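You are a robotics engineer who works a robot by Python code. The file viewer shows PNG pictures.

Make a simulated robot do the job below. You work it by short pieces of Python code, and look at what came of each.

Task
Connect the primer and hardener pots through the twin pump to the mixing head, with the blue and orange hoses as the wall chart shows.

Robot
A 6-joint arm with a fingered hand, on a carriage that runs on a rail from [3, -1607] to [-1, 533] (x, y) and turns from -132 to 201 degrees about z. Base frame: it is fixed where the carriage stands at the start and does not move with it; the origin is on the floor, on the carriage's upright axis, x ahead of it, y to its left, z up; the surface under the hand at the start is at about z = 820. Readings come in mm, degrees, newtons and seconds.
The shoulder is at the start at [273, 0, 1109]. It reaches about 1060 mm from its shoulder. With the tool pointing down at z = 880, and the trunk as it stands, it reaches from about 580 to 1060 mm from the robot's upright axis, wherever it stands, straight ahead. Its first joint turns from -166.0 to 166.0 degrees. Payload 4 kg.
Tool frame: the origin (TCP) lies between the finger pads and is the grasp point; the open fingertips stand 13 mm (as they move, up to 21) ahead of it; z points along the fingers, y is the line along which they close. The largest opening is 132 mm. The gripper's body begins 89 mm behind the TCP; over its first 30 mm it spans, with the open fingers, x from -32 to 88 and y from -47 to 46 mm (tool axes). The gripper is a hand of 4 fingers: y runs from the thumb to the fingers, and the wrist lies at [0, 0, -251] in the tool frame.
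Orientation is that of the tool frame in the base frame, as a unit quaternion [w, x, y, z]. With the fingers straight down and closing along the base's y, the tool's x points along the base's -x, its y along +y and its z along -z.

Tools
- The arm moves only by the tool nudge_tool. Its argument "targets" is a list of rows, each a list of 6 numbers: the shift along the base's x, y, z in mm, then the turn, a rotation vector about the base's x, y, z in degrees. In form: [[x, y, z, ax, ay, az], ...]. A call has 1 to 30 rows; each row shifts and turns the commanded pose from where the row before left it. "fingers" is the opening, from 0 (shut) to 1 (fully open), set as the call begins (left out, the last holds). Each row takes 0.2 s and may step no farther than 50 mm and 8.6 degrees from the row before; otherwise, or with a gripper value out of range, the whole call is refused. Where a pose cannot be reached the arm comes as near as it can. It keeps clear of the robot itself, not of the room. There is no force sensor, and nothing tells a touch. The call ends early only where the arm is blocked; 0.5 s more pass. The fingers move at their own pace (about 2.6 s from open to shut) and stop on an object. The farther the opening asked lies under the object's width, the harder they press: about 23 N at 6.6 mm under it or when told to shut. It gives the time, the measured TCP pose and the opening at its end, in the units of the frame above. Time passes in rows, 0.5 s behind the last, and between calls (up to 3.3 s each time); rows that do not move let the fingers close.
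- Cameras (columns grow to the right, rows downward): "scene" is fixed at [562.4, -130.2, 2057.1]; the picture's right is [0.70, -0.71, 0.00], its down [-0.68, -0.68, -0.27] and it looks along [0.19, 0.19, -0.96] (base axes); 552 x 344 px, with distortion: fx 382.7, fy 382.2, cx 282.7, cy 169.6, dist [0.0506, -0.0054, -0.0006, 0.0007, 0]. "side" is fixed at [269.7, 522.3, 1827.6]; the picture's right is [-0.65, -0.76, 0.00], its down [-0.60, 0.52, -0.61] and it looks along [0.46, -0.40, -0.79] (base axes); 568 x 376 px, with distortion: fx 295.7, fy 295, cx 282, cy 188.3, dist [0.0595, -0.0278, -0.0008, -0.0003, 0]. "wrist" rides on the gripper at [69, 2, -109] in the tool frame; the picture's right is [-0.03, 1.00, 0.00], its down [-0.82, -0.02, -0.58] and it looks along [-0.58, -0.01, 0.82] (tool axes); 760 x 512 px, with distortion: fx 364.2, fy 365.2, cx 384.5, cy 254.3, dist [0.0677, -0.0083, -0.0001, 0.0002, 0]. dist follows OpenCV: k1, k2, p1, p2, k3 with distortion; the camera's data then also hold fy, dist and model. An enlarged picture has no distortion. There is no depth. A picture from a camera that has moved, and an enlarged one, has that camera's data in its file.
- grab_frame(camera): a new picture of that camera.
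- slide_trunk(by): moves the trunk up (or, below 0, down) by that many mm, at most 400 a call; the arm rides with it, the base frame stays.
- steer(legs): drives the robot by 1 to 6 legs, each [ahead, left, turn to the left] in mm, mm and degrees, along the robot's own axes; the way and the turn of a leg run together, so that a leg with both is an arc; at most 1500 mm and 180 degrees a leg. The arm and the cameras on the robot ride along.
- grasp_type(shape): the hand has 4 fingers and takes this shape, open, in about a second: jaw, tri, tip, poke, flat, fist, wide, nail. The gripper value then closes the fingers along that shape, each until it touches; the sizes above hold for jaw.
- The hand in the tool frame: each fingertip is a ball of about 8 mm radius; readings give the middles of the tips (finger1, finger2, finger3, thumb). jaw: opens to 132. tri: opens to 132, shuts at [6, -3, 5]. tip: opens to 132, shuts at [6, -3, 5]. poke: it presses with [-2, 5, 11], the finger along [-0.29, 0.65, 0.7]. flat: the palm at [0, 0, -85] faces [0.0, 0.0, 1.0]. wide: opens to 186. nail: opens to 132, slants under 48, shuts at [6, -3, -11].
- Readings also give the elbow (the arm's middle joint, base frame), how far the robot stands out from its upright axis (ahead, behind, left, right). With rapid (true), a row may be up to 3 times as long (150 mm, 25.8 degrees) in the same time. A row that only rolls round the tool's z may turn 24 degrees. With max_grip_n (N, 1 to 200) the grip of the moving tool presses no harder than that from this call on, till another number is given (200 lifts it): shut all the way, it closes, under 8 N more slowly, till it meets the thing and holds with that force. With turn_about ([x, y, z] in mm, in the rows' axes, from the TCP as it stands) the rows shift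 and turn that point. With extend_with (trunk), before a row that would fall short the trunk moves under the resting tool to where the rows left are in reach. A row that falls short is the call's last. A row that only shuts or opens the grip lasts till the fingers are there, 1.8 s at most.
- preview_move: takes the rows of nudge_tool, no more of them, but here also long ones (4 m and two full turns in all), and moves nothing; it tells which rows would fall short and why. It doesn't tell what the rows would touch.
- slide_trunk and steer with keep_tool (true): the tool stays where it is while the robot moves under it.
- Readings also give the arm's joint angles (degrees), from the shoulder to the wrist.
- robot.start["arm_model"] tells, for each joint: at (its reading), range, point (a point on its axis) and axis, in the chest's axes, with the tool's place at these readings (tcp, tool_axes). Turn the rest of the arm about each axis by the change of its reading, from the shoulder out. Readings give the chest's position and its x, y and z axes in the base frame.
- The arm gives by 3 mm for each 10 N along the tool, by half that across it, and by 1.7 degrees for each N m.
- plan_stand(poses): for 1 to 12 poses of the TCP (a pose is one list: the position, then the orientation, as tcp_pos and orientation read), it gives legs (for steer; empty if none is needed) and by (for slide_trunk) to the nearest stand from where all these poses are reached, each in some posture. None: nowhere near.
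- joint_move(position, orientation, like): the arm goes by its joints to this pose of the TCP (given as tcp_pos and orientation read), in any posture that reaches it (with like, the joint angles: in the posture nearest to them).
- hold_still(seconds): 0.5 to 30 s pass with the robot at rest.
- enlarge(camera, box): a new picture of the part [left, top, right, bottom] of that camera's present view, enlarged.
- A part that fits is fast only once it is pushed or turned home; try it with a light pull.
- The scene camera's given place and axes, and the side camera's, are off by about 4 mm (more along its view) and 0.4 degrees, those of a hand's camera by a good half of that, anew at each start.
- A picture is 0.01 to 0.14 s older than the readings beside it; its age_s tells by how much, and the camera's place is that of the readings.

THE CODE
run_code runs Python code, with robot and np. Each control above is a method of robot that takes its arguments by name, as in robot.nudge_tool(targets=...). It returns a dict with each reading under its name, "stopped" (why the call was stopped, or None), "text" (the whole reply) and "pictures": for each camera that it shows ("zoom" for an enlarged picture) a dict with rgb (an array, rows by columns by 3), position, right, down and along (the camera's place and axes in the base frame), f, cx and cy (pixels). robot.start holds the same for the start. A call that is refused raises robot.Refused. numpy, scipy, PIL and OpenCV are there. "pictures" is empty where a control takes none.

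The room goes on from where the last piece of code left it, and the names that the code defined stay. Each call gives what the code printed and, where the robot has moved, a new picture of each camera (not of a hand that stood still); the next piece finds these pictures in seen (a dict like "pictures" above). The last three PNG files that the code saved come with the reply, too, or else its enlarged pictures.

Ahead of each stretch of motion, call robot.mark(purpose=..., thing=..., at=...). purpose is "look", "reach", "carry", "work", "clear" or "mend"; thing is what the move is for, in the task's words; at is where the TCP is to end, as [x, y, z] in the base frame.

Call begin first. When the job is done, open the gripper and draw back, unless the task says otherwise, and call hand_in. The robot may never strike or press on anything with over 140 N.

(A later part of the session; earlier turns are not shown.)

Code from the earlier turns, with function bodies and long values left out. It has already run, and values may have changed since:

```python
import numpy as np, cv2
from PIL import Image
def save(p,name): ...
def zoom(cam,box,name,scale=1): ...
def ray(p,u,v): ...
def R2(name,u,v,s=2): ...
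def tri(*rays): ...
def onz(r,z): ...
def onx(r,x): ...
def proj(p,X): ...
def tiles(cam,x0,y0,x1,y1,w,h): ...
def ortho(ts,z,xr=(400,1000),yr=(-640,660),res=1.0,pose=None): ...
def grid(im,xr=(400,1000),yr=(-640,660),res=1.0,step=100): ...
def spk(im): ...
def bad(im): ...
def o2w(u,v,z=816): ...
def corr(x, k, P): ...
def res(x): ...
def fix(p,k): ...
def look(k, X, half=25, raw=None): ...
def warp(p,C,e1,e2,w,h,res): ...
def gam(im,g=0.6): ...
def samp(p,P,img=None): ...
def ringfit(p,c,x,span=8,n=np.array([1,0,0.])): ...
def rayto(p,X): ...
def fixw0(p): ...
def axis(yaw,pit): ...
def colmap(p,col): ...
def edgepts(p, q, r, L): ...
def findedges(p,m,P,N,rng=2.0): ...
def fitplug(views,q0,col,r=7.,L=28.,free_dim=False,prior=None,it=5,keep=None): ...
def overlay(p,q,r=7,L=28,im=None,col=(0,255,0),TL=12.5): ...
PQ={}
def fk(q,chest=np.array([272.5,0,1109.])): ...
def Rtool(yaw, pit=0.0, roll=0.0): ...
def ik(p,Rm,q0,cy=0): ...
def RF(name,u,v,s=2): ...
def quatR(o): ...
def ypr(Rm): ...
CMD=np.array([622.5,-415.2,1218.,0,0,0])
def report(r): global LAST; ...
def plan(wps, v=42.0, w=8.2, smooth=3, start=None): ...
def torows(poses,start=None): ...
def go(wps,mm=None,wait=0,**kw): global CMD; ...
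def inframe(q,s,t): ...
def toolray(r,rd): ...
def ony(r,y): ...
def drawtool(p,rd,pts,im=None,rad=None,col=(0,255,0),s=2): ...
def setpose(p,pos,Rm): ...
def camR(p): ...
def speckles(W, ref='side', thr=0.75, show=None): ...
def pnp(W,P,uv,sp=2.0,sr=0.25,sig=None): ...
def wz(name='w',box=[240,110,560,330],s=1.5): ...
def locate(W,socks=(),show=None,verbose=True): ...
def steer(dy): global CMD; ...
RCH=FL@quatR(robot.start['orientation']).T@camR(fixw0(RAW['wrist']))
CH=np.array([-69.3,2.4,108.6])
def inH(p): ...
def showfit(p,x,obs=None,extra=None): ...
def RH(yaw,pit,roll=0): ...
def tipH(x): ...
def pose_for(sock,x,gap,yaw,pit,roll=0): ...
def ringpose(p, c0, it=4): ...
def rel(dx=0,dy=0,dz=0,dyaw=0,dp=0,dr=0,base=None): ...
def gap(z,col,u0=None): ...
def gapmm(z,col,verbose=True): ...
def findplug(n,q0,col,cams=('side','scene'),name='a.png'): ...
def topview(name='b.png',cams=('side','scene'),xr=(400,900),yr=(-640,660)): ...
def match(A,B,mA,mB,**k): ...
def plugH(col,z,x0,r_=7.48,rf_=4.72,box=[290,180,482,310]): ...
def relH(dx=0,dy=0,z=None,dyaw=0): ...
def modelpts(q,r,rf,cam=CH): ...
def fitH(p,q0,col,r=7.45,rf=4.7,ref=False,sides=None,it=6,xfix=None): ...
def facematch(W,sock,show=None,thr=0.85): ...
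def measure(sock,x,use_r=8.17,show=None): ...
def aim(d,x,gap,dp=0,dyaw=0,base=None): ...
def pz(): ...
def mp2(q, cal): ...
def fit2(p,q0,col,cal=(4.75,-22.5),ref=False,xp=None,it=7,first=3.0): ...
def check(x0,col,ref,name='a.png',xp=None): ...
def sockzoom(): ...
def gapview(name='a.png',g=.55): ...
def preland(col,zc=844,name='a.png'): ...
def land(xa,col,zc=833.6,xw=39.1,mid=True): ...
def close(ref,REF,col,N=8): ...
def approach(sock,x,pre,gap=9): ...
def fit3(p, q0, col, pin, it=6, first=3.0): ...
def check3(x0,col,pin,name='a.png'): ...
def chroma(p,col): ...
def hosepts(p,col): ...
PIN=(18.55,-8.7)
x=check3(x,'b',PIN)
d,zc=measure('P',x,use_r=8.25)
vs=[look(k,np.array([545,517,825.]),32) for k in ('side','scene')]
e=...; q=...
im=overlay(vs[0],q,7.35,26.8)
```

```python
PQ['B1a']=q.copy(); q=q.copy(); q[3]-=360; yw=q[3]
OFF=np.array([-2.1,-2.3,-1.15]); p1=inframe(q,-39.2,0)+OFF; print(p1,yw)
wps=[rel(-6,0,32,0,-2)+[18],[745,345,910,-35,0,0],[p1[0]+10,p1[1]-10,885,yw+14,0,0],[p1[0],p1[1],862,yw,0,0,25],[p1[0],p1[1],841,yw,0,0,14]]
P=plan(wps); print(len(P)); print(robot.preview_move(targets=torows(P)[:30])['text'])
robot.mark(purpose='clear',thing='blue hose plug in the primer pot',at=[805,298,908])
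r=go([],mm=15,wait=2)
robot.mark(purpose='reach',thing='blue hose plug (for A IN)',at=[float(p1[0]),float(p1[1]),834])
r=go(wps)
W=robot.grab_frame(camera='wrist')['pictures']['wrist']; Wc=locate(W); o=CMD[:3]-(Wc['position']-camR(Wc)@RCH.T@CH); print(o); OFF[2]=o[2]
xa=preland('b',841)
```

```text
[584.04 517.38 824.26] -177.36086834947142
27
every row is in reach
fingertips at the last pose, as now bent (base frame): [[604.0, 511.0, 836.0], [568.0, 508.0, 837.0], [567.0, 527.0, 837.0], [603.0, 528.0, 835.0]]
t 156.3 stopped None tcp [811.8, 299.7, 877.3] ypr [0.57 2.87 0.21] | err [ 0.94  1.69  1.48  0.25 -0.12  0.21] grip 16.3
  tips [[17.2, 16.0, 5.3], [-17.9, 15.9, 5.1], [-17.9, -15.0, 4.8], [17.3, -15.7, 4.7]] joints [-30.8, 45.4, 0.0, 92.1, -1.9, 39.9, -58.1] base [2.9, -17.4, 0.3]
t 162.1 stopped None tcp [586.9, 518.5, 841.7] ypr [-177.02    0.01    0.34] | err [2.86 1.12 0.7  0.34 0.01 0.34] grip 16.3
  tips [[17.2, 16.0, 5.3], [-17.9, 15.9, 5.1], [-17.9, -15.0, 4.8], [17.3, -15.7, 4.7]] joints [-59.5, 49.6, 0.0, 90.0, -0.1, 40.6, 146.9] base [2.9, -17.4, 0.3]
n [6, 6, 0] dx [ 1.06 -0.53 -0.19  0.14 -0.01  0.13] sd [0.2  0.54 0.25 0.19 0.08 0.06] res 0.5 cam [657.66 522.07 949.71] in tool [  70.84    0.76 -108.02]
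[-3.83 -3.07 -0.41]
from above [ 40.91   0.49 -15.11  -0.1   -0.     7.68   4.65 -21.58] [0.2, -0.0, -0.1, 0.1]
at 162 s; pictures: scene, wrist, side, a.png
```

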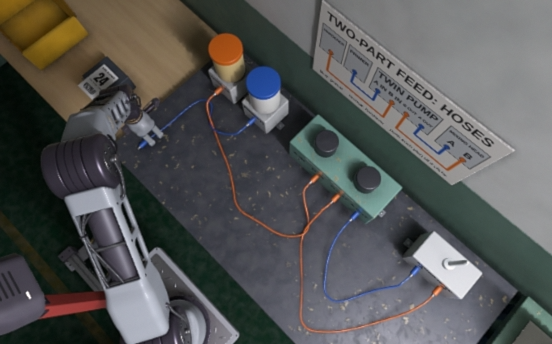

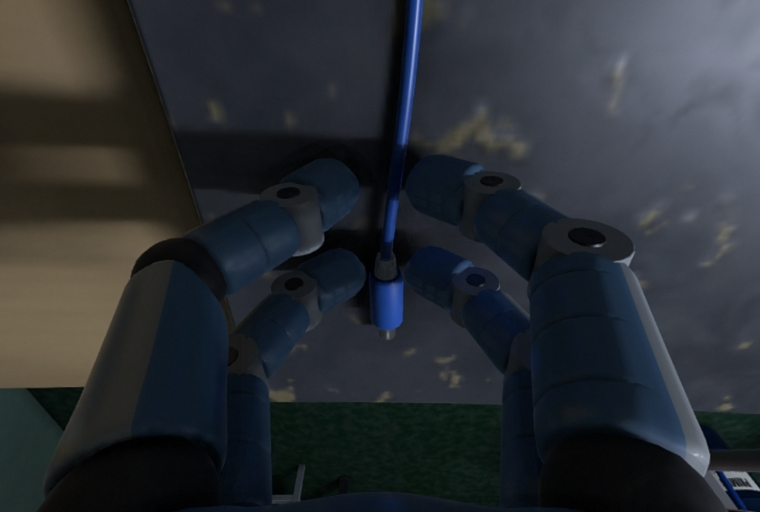

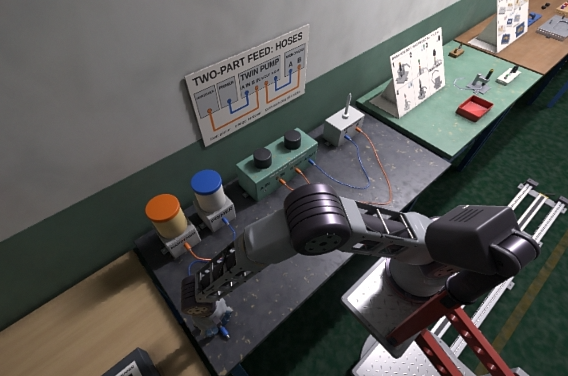

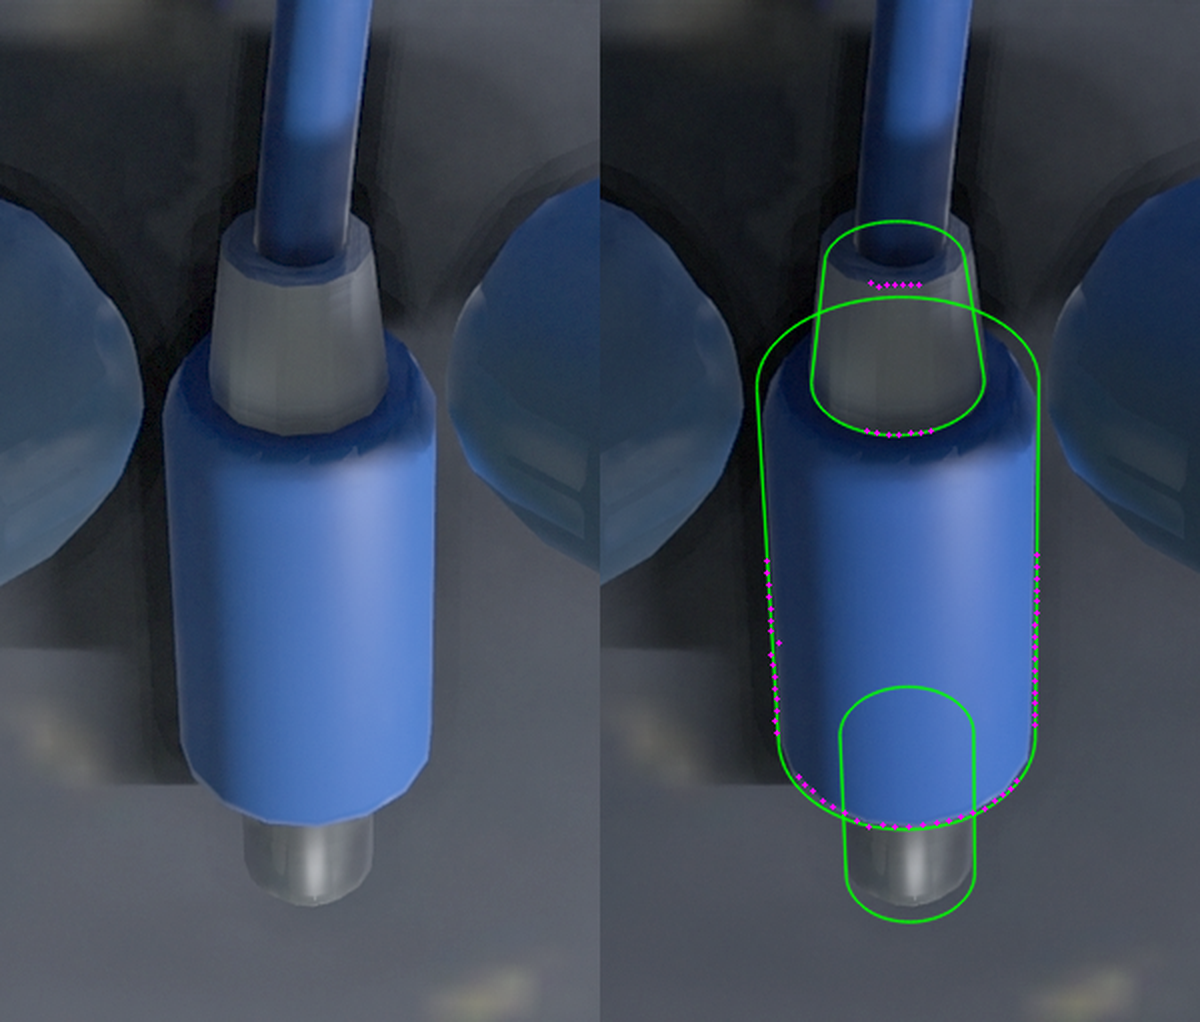

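```python
zc=832.3+OFF[2]
r=go([relH(2.0,1.5,zc+4,-2)+[6],relH(2.0,1.5,zc,-2)+[4]],smooth=2)
REF=pz(); xr,e_,ob_=fit2(REF,[39.3,0.5,-7.8,2,0],'b',ref=True); print(xr,e_)
Image.fromarray(np.hstack([gam(REF['rgb'],.6)[:,230:530],showfit(REF,xr,ob_)])).resize((1200,1022),Image.LANCZOS).save('a.png')
W=robot.grab_frame(camera='wrist')['pictures']['wrist']; Wc=locate(W); print(Wc['position']-camR(Wc)@RCH.T@CH, CMD)
```

```text
t 162.9 stopped None tcp [585.0, 517.8, 833.6] ypr [-178.85    0.      0.23] | err [2.88 2.01 1.71 0.51 0.   0.23] grip 16.3
  tips [[17.2, 16.0, 5.3], [-17.9, 15.9, 5.1], [-17.9, -15.0, 4.8], [17.5, -14.6, 4.4]] joints [-59.7, 50.1, 0.0, 90.4, -0.1, 39.7, 148.9] base [2.9, -17.4, 0.3]
[ 38.99   0.88  -7.8    1.71  -0.     7.72   4.48 -21.75] [0.2, -0.1, -0.1, -0.0]
n [5, 5, 0] dx [ 0.72  0.82 -1.73  0.13 -0.11  0.05] sd [0.46 0.59 0.33 0.19 0.13 0.09] res 0.68 cam [654.62 518.72 942.07] in tool [  69.62    0.91 -108.47]
[585.03 519.48 833.63] [ 582.12  515.79  831.89 -179.36    0.      0.  ]
at 163 s; pictures: scene, wrist, side, a.png
```

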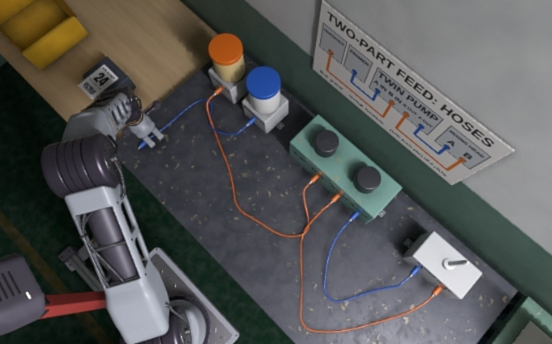

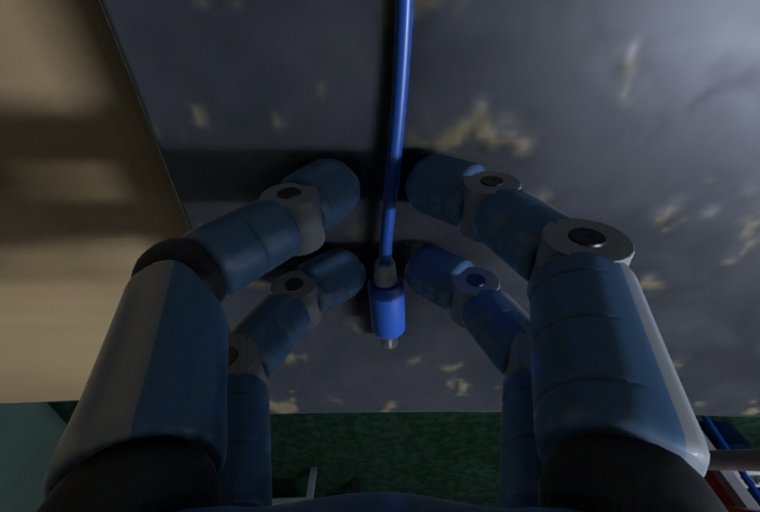

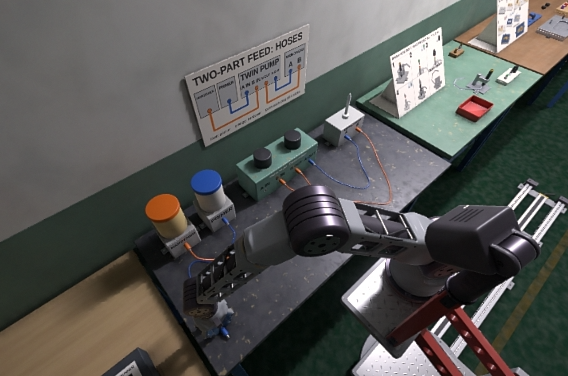

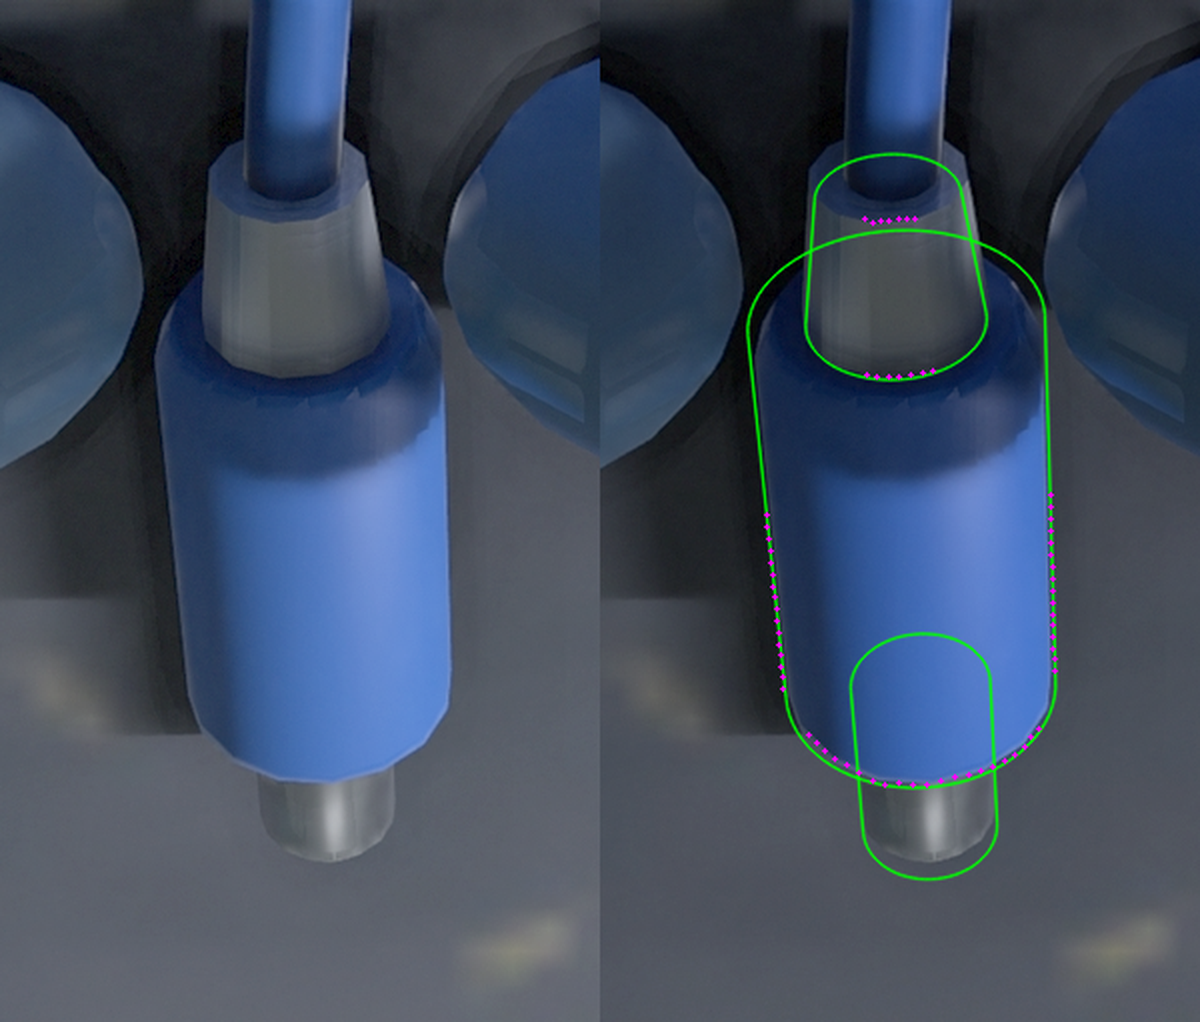

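```python
x=close(xr,REF,'b')
topview(cams=('scene',))
```

```text
t 164.5 stopped None tcp [584.7, 518.0, 836.2] ypr [-179.08   -0.11    0.12] | err [ 2.58  2.21  4.31  0.28 -0.11  0.12] grip 0.1
  tips [[18.2, 10.1, 6.2], [-17.7, 9.9, 4.9], [-18.2, -9.4, 5.0], [17.2, -6.2, 5.9]] joints [-59.8, 50.0, 0.0, 90.5, -0.3, 39.6, 149.3] base [2.9, -17.4, 0.3]
closed [38.99  0.09 -8.41  0.2  -0.26  7.68] [0.3, -0.2, 0.2, -0.3]
at 165 s; pictures: scene, wrist, side, a.png, b.png
```

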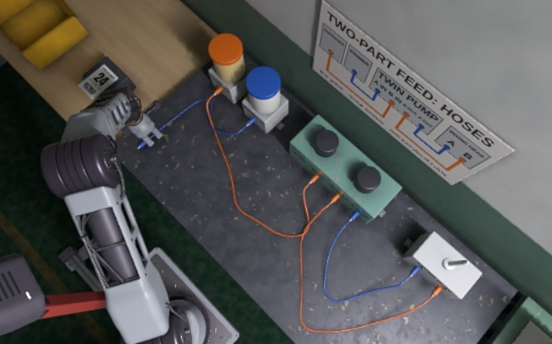

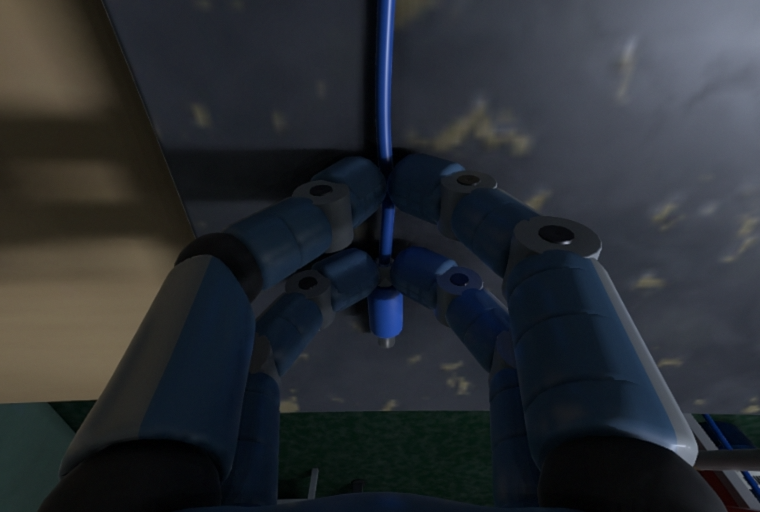

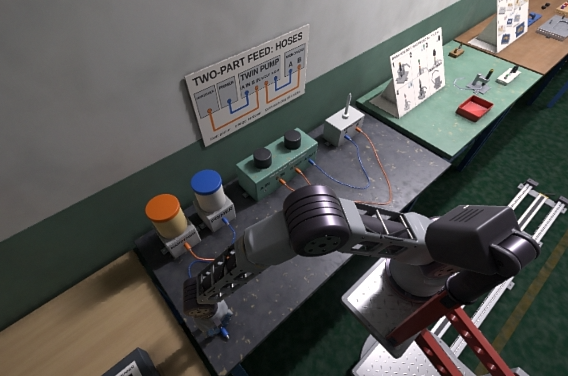

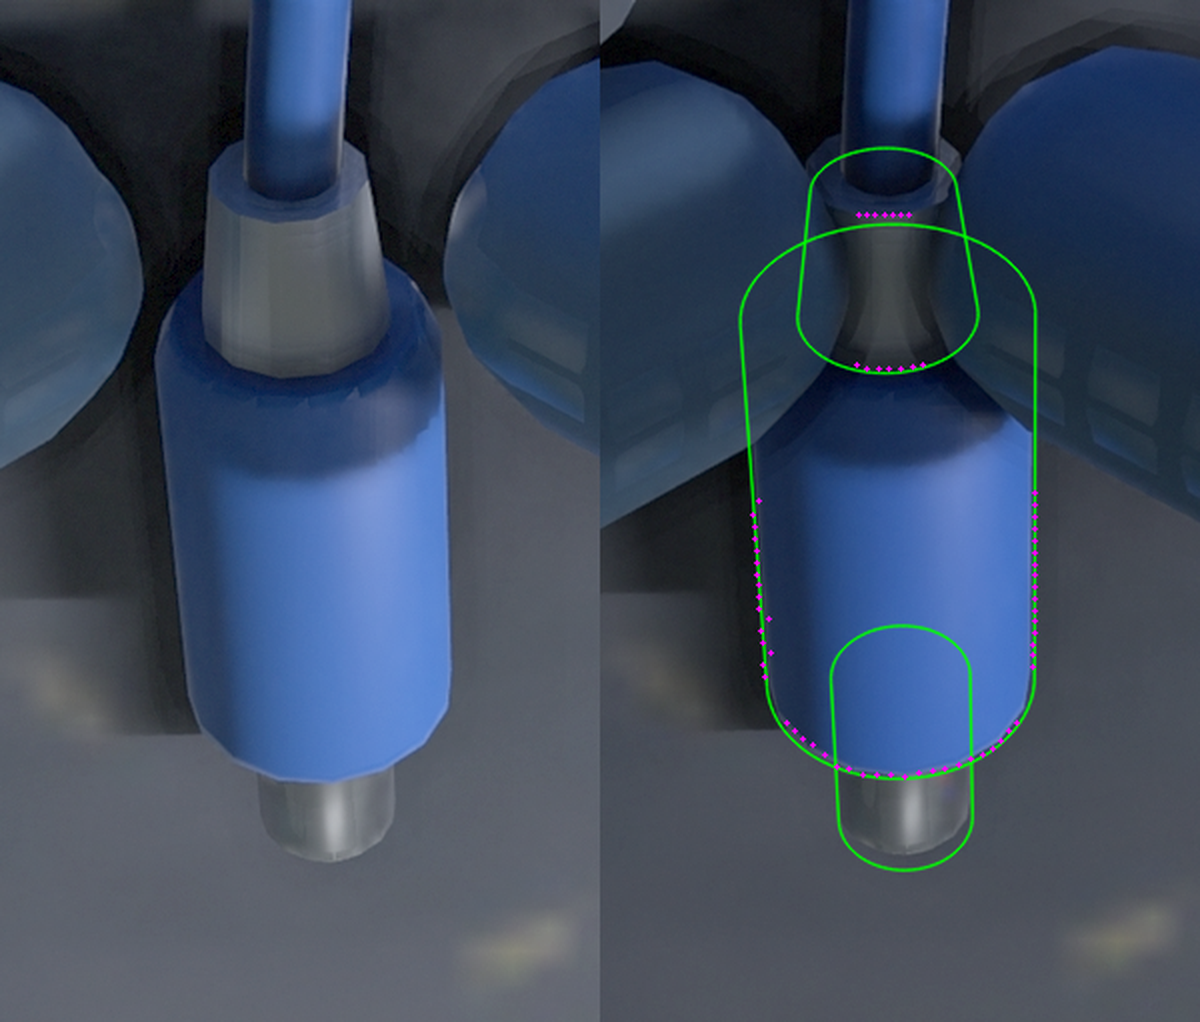

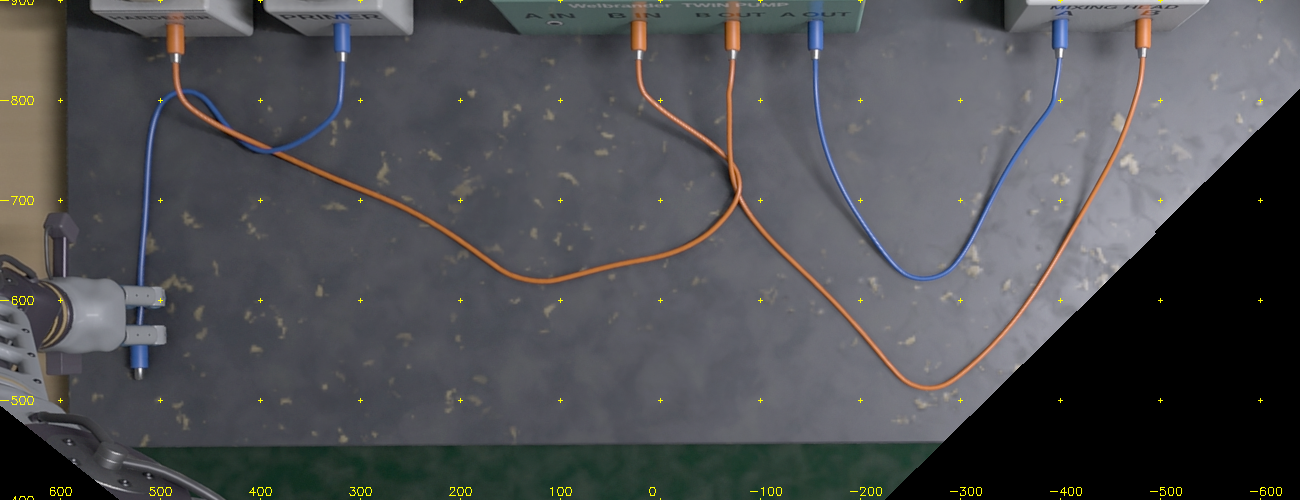

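```python
PIN=(18.45,-8.7)
w1=[relH(0,0,843)+[7],[562,498,876,-160,0,0,28],[537,400,886,-125,0,0],[548,270,893,-93,0,0]]
P=plan(w1); print(len(P)); print(robot.preview_move(targets=torows(P)[:30])['text'])
robot.mark(purpose='carry',thing='blue hose plug to pump A IN',at=[818,94,876])
r=go(w1)
x=check3([38.8,0,-10,0,-2],'b',PIN)
topview()
```

```text
15
every row is in reach
fingertips at the last pose, as now bent (base frame): [[561.0, 289.0, 888.0], [559.0, 253.0, 889.0], [539.0, 254.0, 889.0], [545.0, 290.0, 888.0]]
t 168.0 stopped None tcp [550.9, 269.8, 892.5] ypr [-92.76   0.32   0.33] | err [ 2.9  -0.2  -0.5   0.24  0.32  0.33] grip 0.1
  tips [[17.9, 8.6, 6.2], [-17.7, 9.9, 4.9], [-18.2, -9.4, 5.0], [17.2, -6.7, 5.8]] joints [-46.3, 25.1, 0.0, 131.9, -1.1, 22.8, 50.3] base [2.9, -17.3, 0.3]
plug in hand [38.83  0.17 -9.64  0.15 -2.63  7.4 ] 0.12 tip [ 64.2    0.24 -10.8 ]
at 168 s; pictures: scene, wrist, side, a.png, b.png
```

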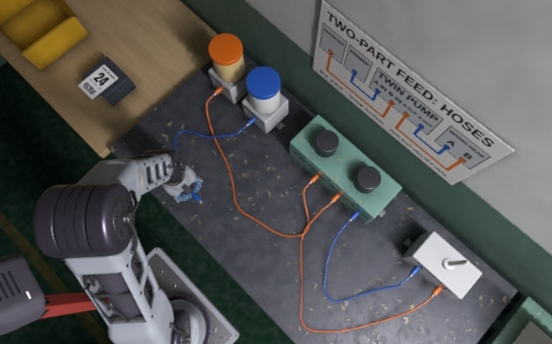

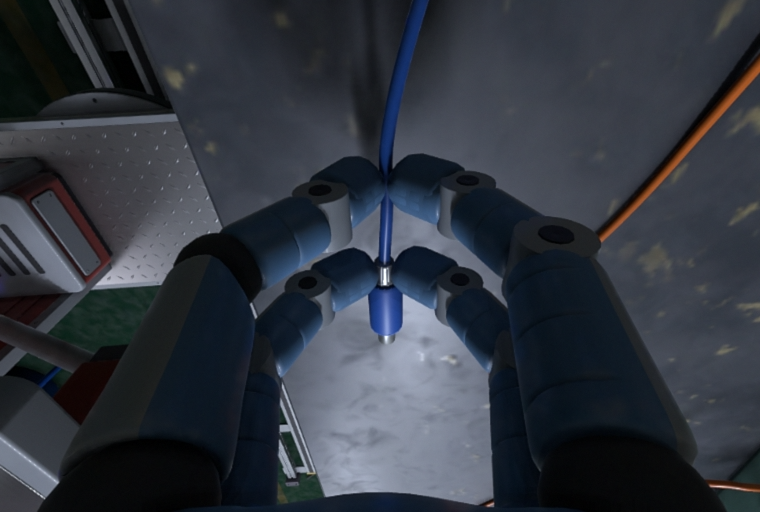

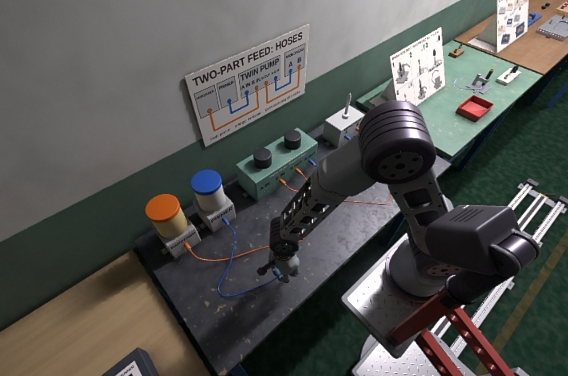

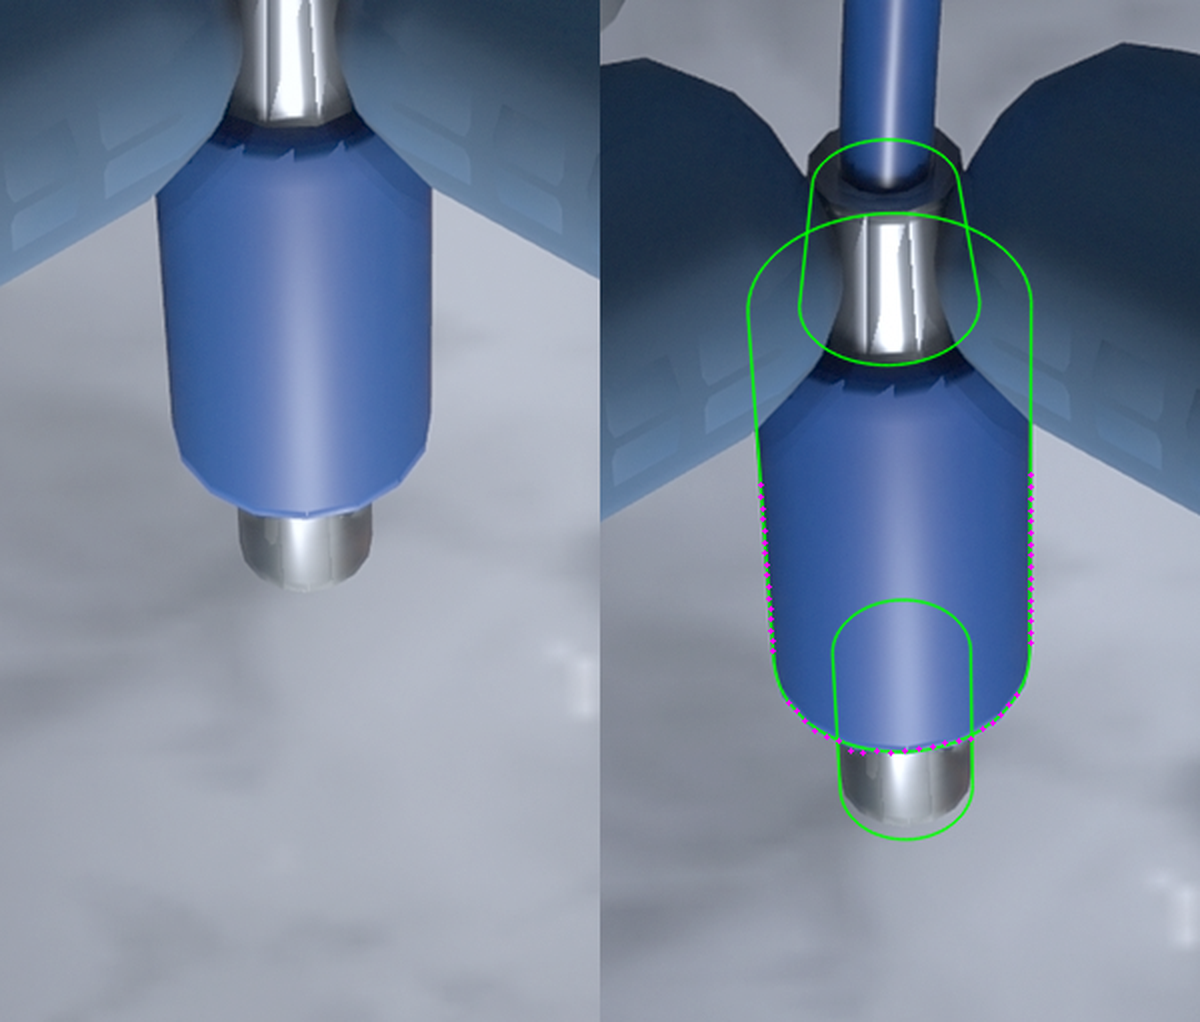

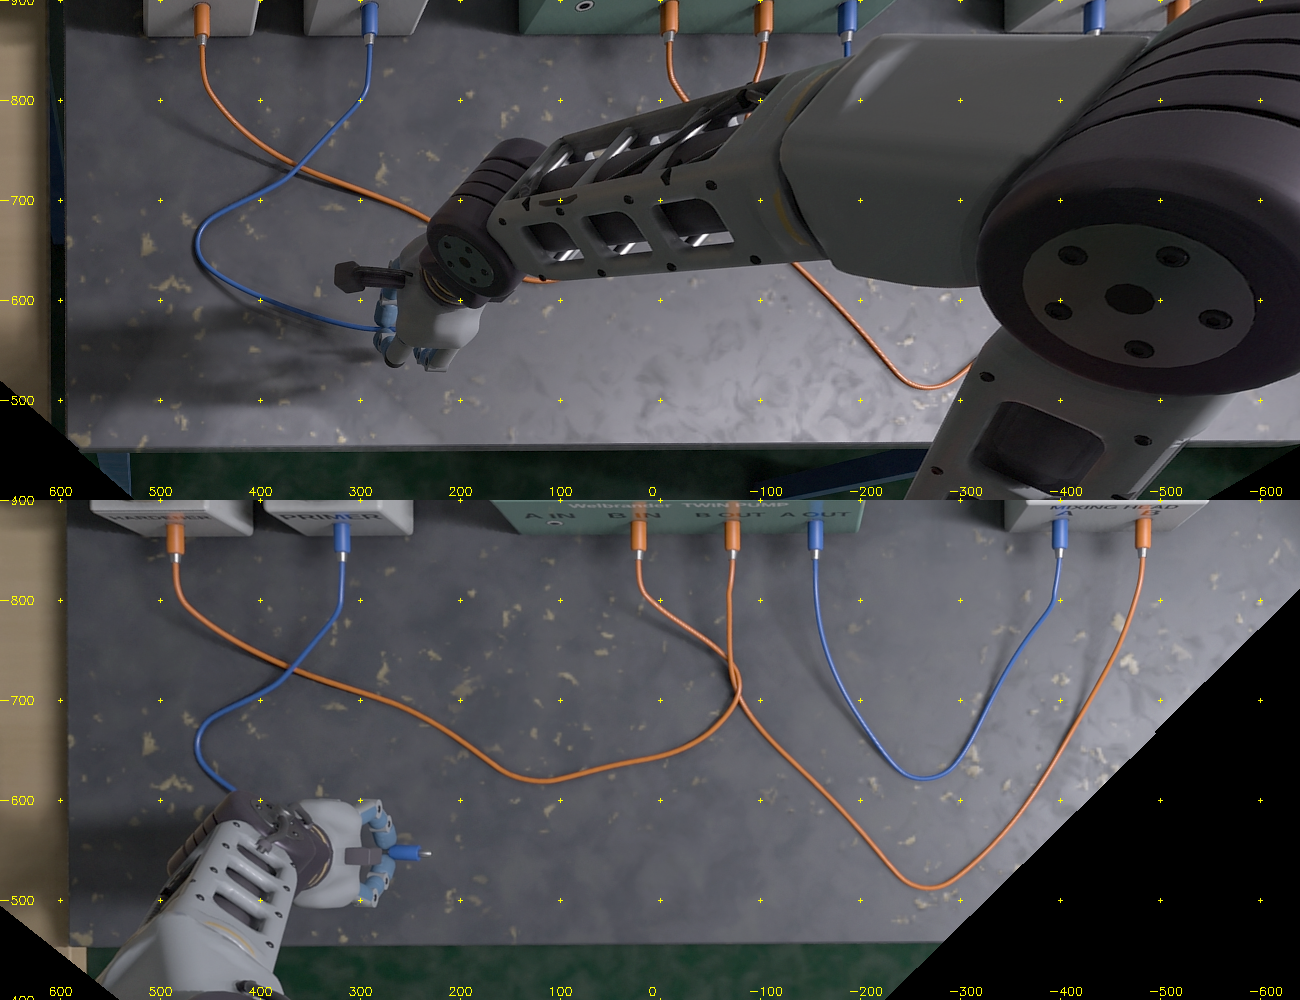

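```python
OFF=np.array([0.8,-2.6,-0.3])
r=approach('AIN',x,[[600,155,897,-58,1,0],[690,95,888,-20,2,0]],gap=9.5)
x=check3(x,'b',PIN)
d,zc=measure('AIN',x,use_r=8.15)
topview()
```

```text
[791.99  93.45 875.7    0.15   3.13   0.  ]
t 171.6 stopped None tcp [793.3, 95.5, 875.7] ypr [0.57 3.32 0.21] | err [1.31 2.05 0.   0.42 0.2  0.21] grip 0.1
  tips [[17.9, 8.6, 6.2], [-17.7, 9.9, 4.9], [-18.2, -9.4, 5.0], [19.2, -7.1, 5.9]] joints [-12.2, 36.7, 0.0, 111.4, -1.1, 28.6, -77.2] base [2.9, -17.4, 0.3]
plug in hand [38.82  0.06 -9.8   0.33 -3.08  7.48] 0.22 tip [ 64.18   0.21 -11.16]
n [5, 7, 0, 12, 1] dx [-3.31  1.89 -0.82 -0.22  0.2  -0.1 ] sd [0.59 0.42 0.41 0.11 0.21 0.1 ] res 0.3 ring r 8.138 60 [0.   0.09 0.23]
map  tcp [792.82  96.37 875.6 ] cmd-tcp [-0.83 -2.92  0.1 ] tip-socket [-7.84  0.44 -0.74] plug yaw 0.4 pitch 0.3
ring tcp [792.61  96.37 875.76] cmd-tcp [-0.62 -2.92 -0.06] tip-socket [-8.05  0.44 -0.58] plug yaw 0.4 pitch 0.3
at 172 s; pictures: scene, wrist, side, a.png, b.png
```

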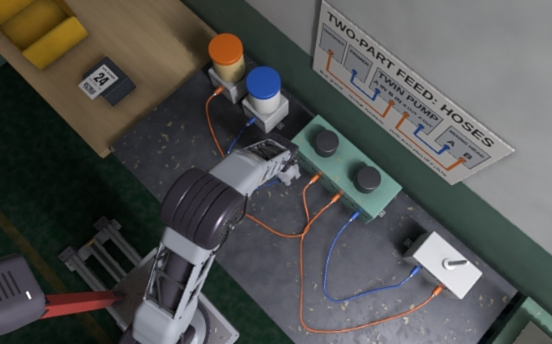

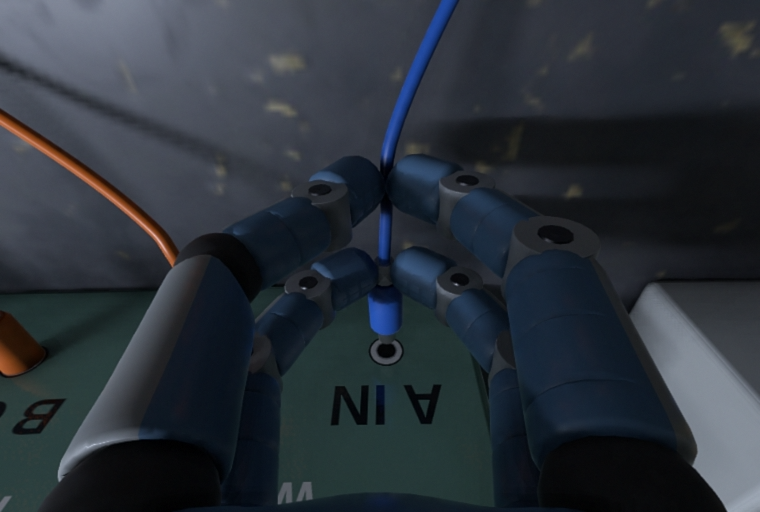

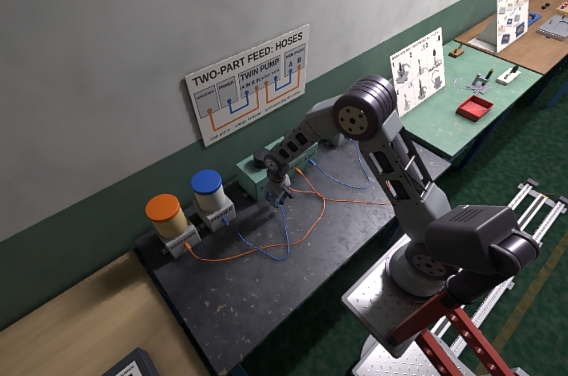

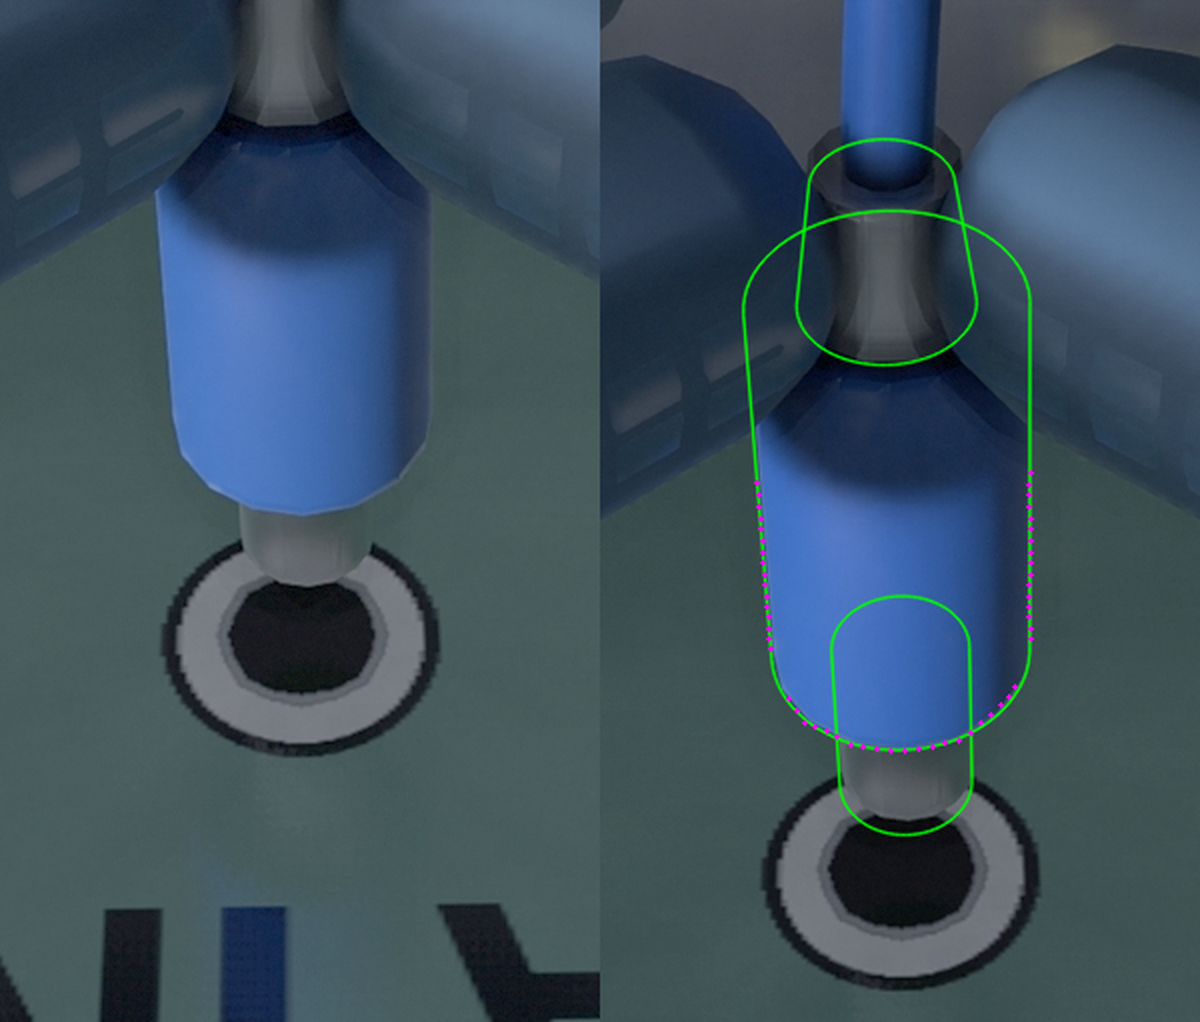

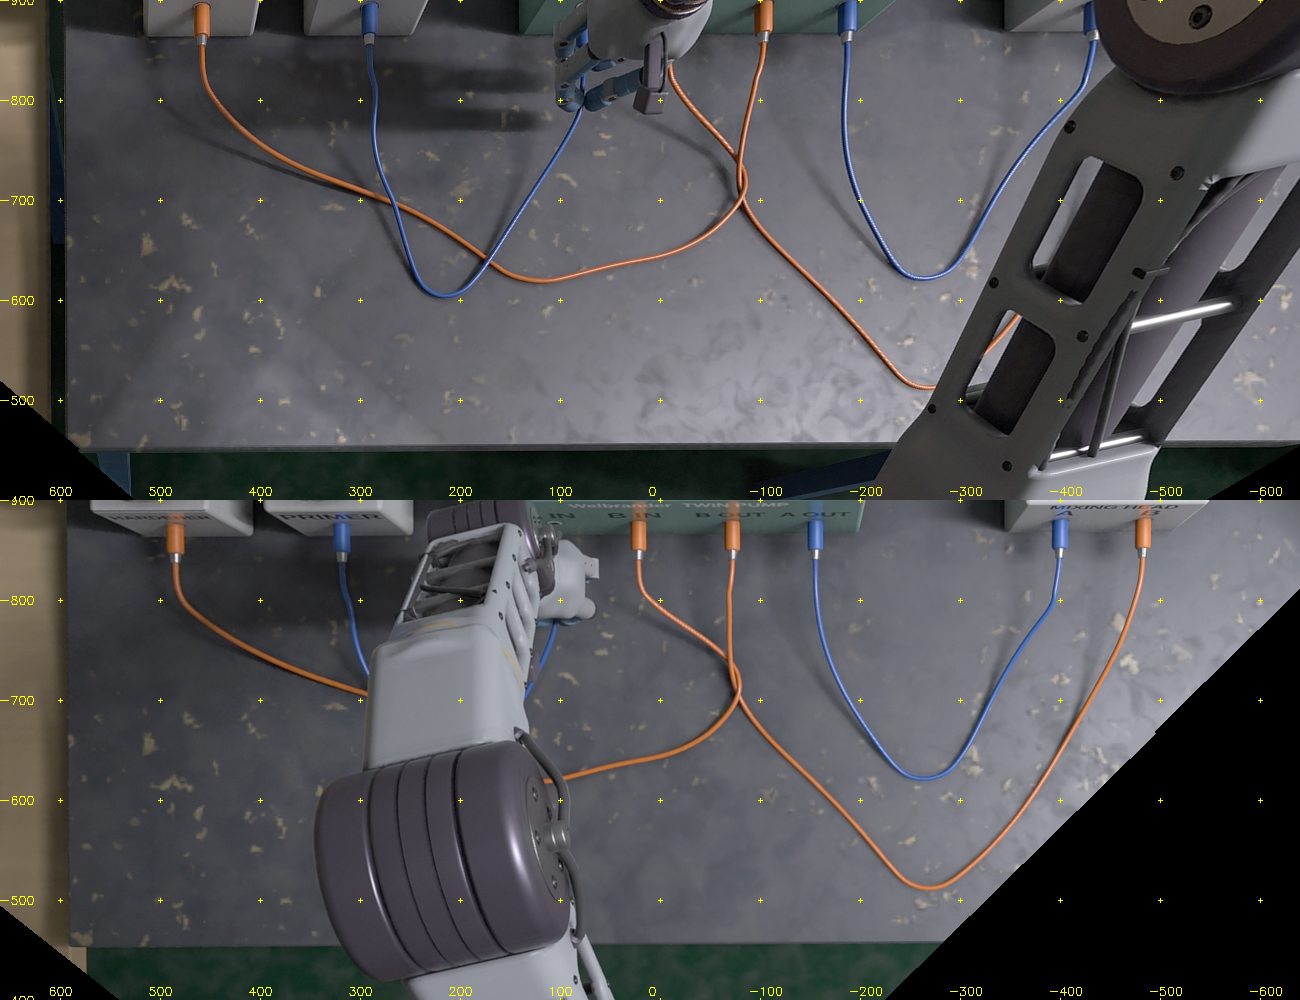

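```python
d=np.array([-8.0,0.4,-0.65])
robot.mark(purpose='work',thing='blue hose plug into pump A IN',at=[817,93,877])
r=go([aim(d,x,4)+[5],aim(d,x,-4)+[4]],smooth=2)
x=check3(x,'b',PIN)
d,zc=measure('AIN',x,use_r=8.15)
```

```text
t 172.9 stopped None tcp [804.8, 94.0, 877.3] ypr [0.57 3.32 0.21] | err [0.81 0.89 0.95 0.42 0.2  0.21] grip 0.1
  tips [[17.9, 8.6, 6.2], [-17.7, 9.9, 4.9], [-18.2, -9.4, 5.0], [19.2, -7.1, 5.9]] joints [-12.0, 37.6, 0.0, 109.3, -1.0, 29.9, -77.5] base [2.9, -17.4, 0.3]
plug in hand [ 38.8   -0.08 -10.06  -0.55  -3.83   7.48] 0.34 tip [ 64.15  -0.33 -11.76]
n [6, 7, 0, 13, 1] dx [-2.5   1.88 -1.49  0.01  0.12  0.02] sd [0.54 0.4  0.36 0.1  0.2  0.11] res 0.26 ring r 8.131 48 [0.   0.17 0.18]
map  tcp [803.52  96.23 876.39] cmd-tcp [ 0.47 -3.12 -0.04] tip-socket [ 2.87 -0.22 -0.45] plug yaw -0.4 pitch -0.4
ring tcp [803.2   96.23 876.65] cmd-tcp [ 0.79 -3.13 -0.3 ] tip-socket [ 2.55 -0.22 -0.19] plug yaw -0.4 pitch -0.4
at 173 s; pictures: scene, wrist, side, a.png
```

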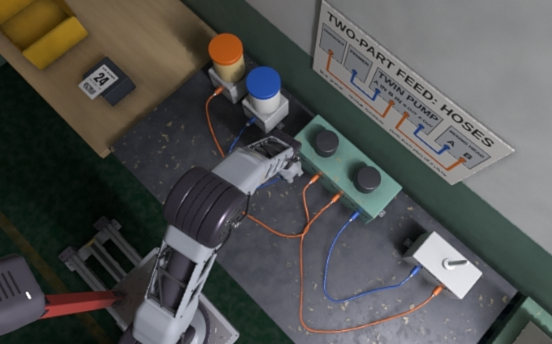

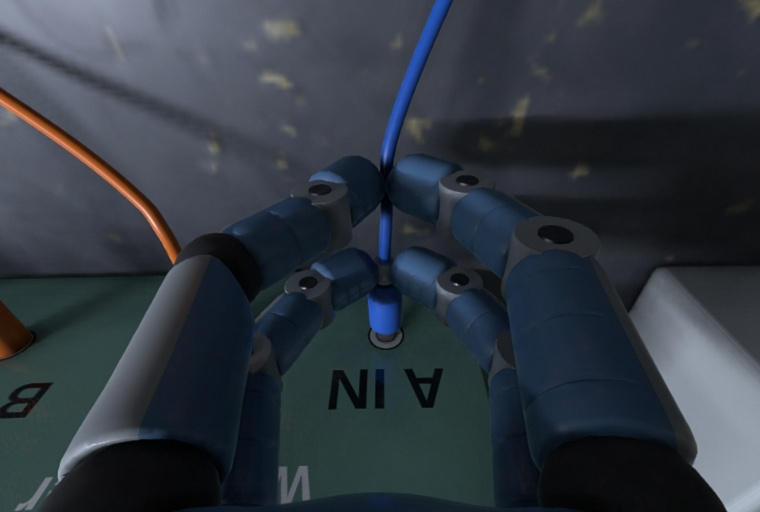

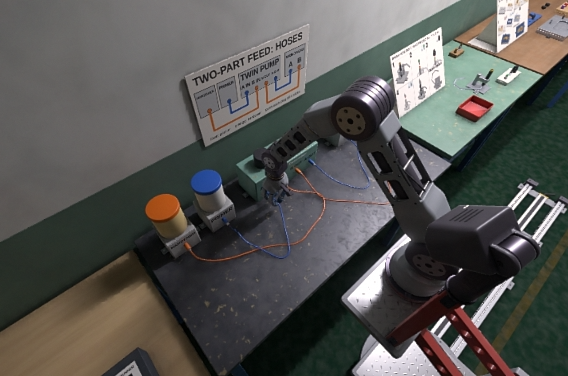

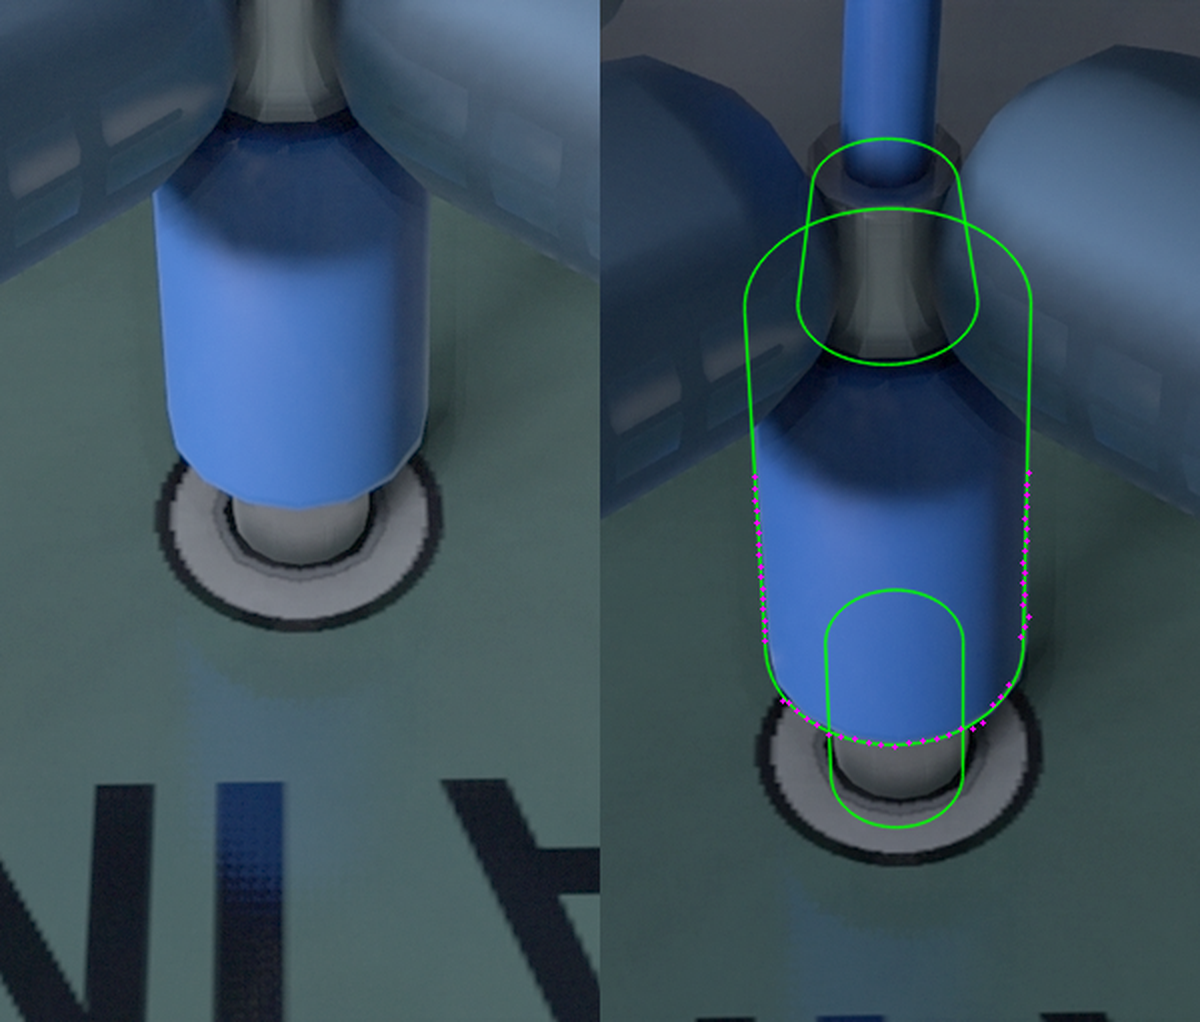

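```python
r=go([rel(3,-0.2,0.1)+[3],rel(13.4,-0.2,0.3)+[4]],smooth=2)
z=gapview()
d2,zc=measure('AIN',x,use_r=0)
```

```text
t 174.4 stopped None tcp [815.5, 94.4, 876.7] ypr [0.57 3.09 0.1 ] | err [-1.89  1.42  0.05  0.42 -0.03  0.1 ] grip 0.1
  tips [[17.9, 8.6, 6.2], [-17.8, 9.3, 5.2], [-18.2, -9.4, 5.0], [19.7, -6.3, 5.7]] joints [-11.7, 38.6, 0.0, 107.1, -0.9, 31.4, -77.9] base [2.9, -17.4, 0.3]
n [5, 6, 0, 1, 1] dx [-2.62  2.49 -1.92  0.03  0.18 -0.06] sd [0.85 0.5  0.44 0.14 0.3  0.11] res 0.4 ring r 8.146 39 [0.   0.06 0.13]
map  tcp [813.75  96.22 876.33] cmd-tcp [ 3.64 -3.24  0.32] tip-socket [13.04 -0.24 -0.92] plug yaw -0.4 pitch -0.8
at 174 s; pictures: scene, wrist, side, a.png
```

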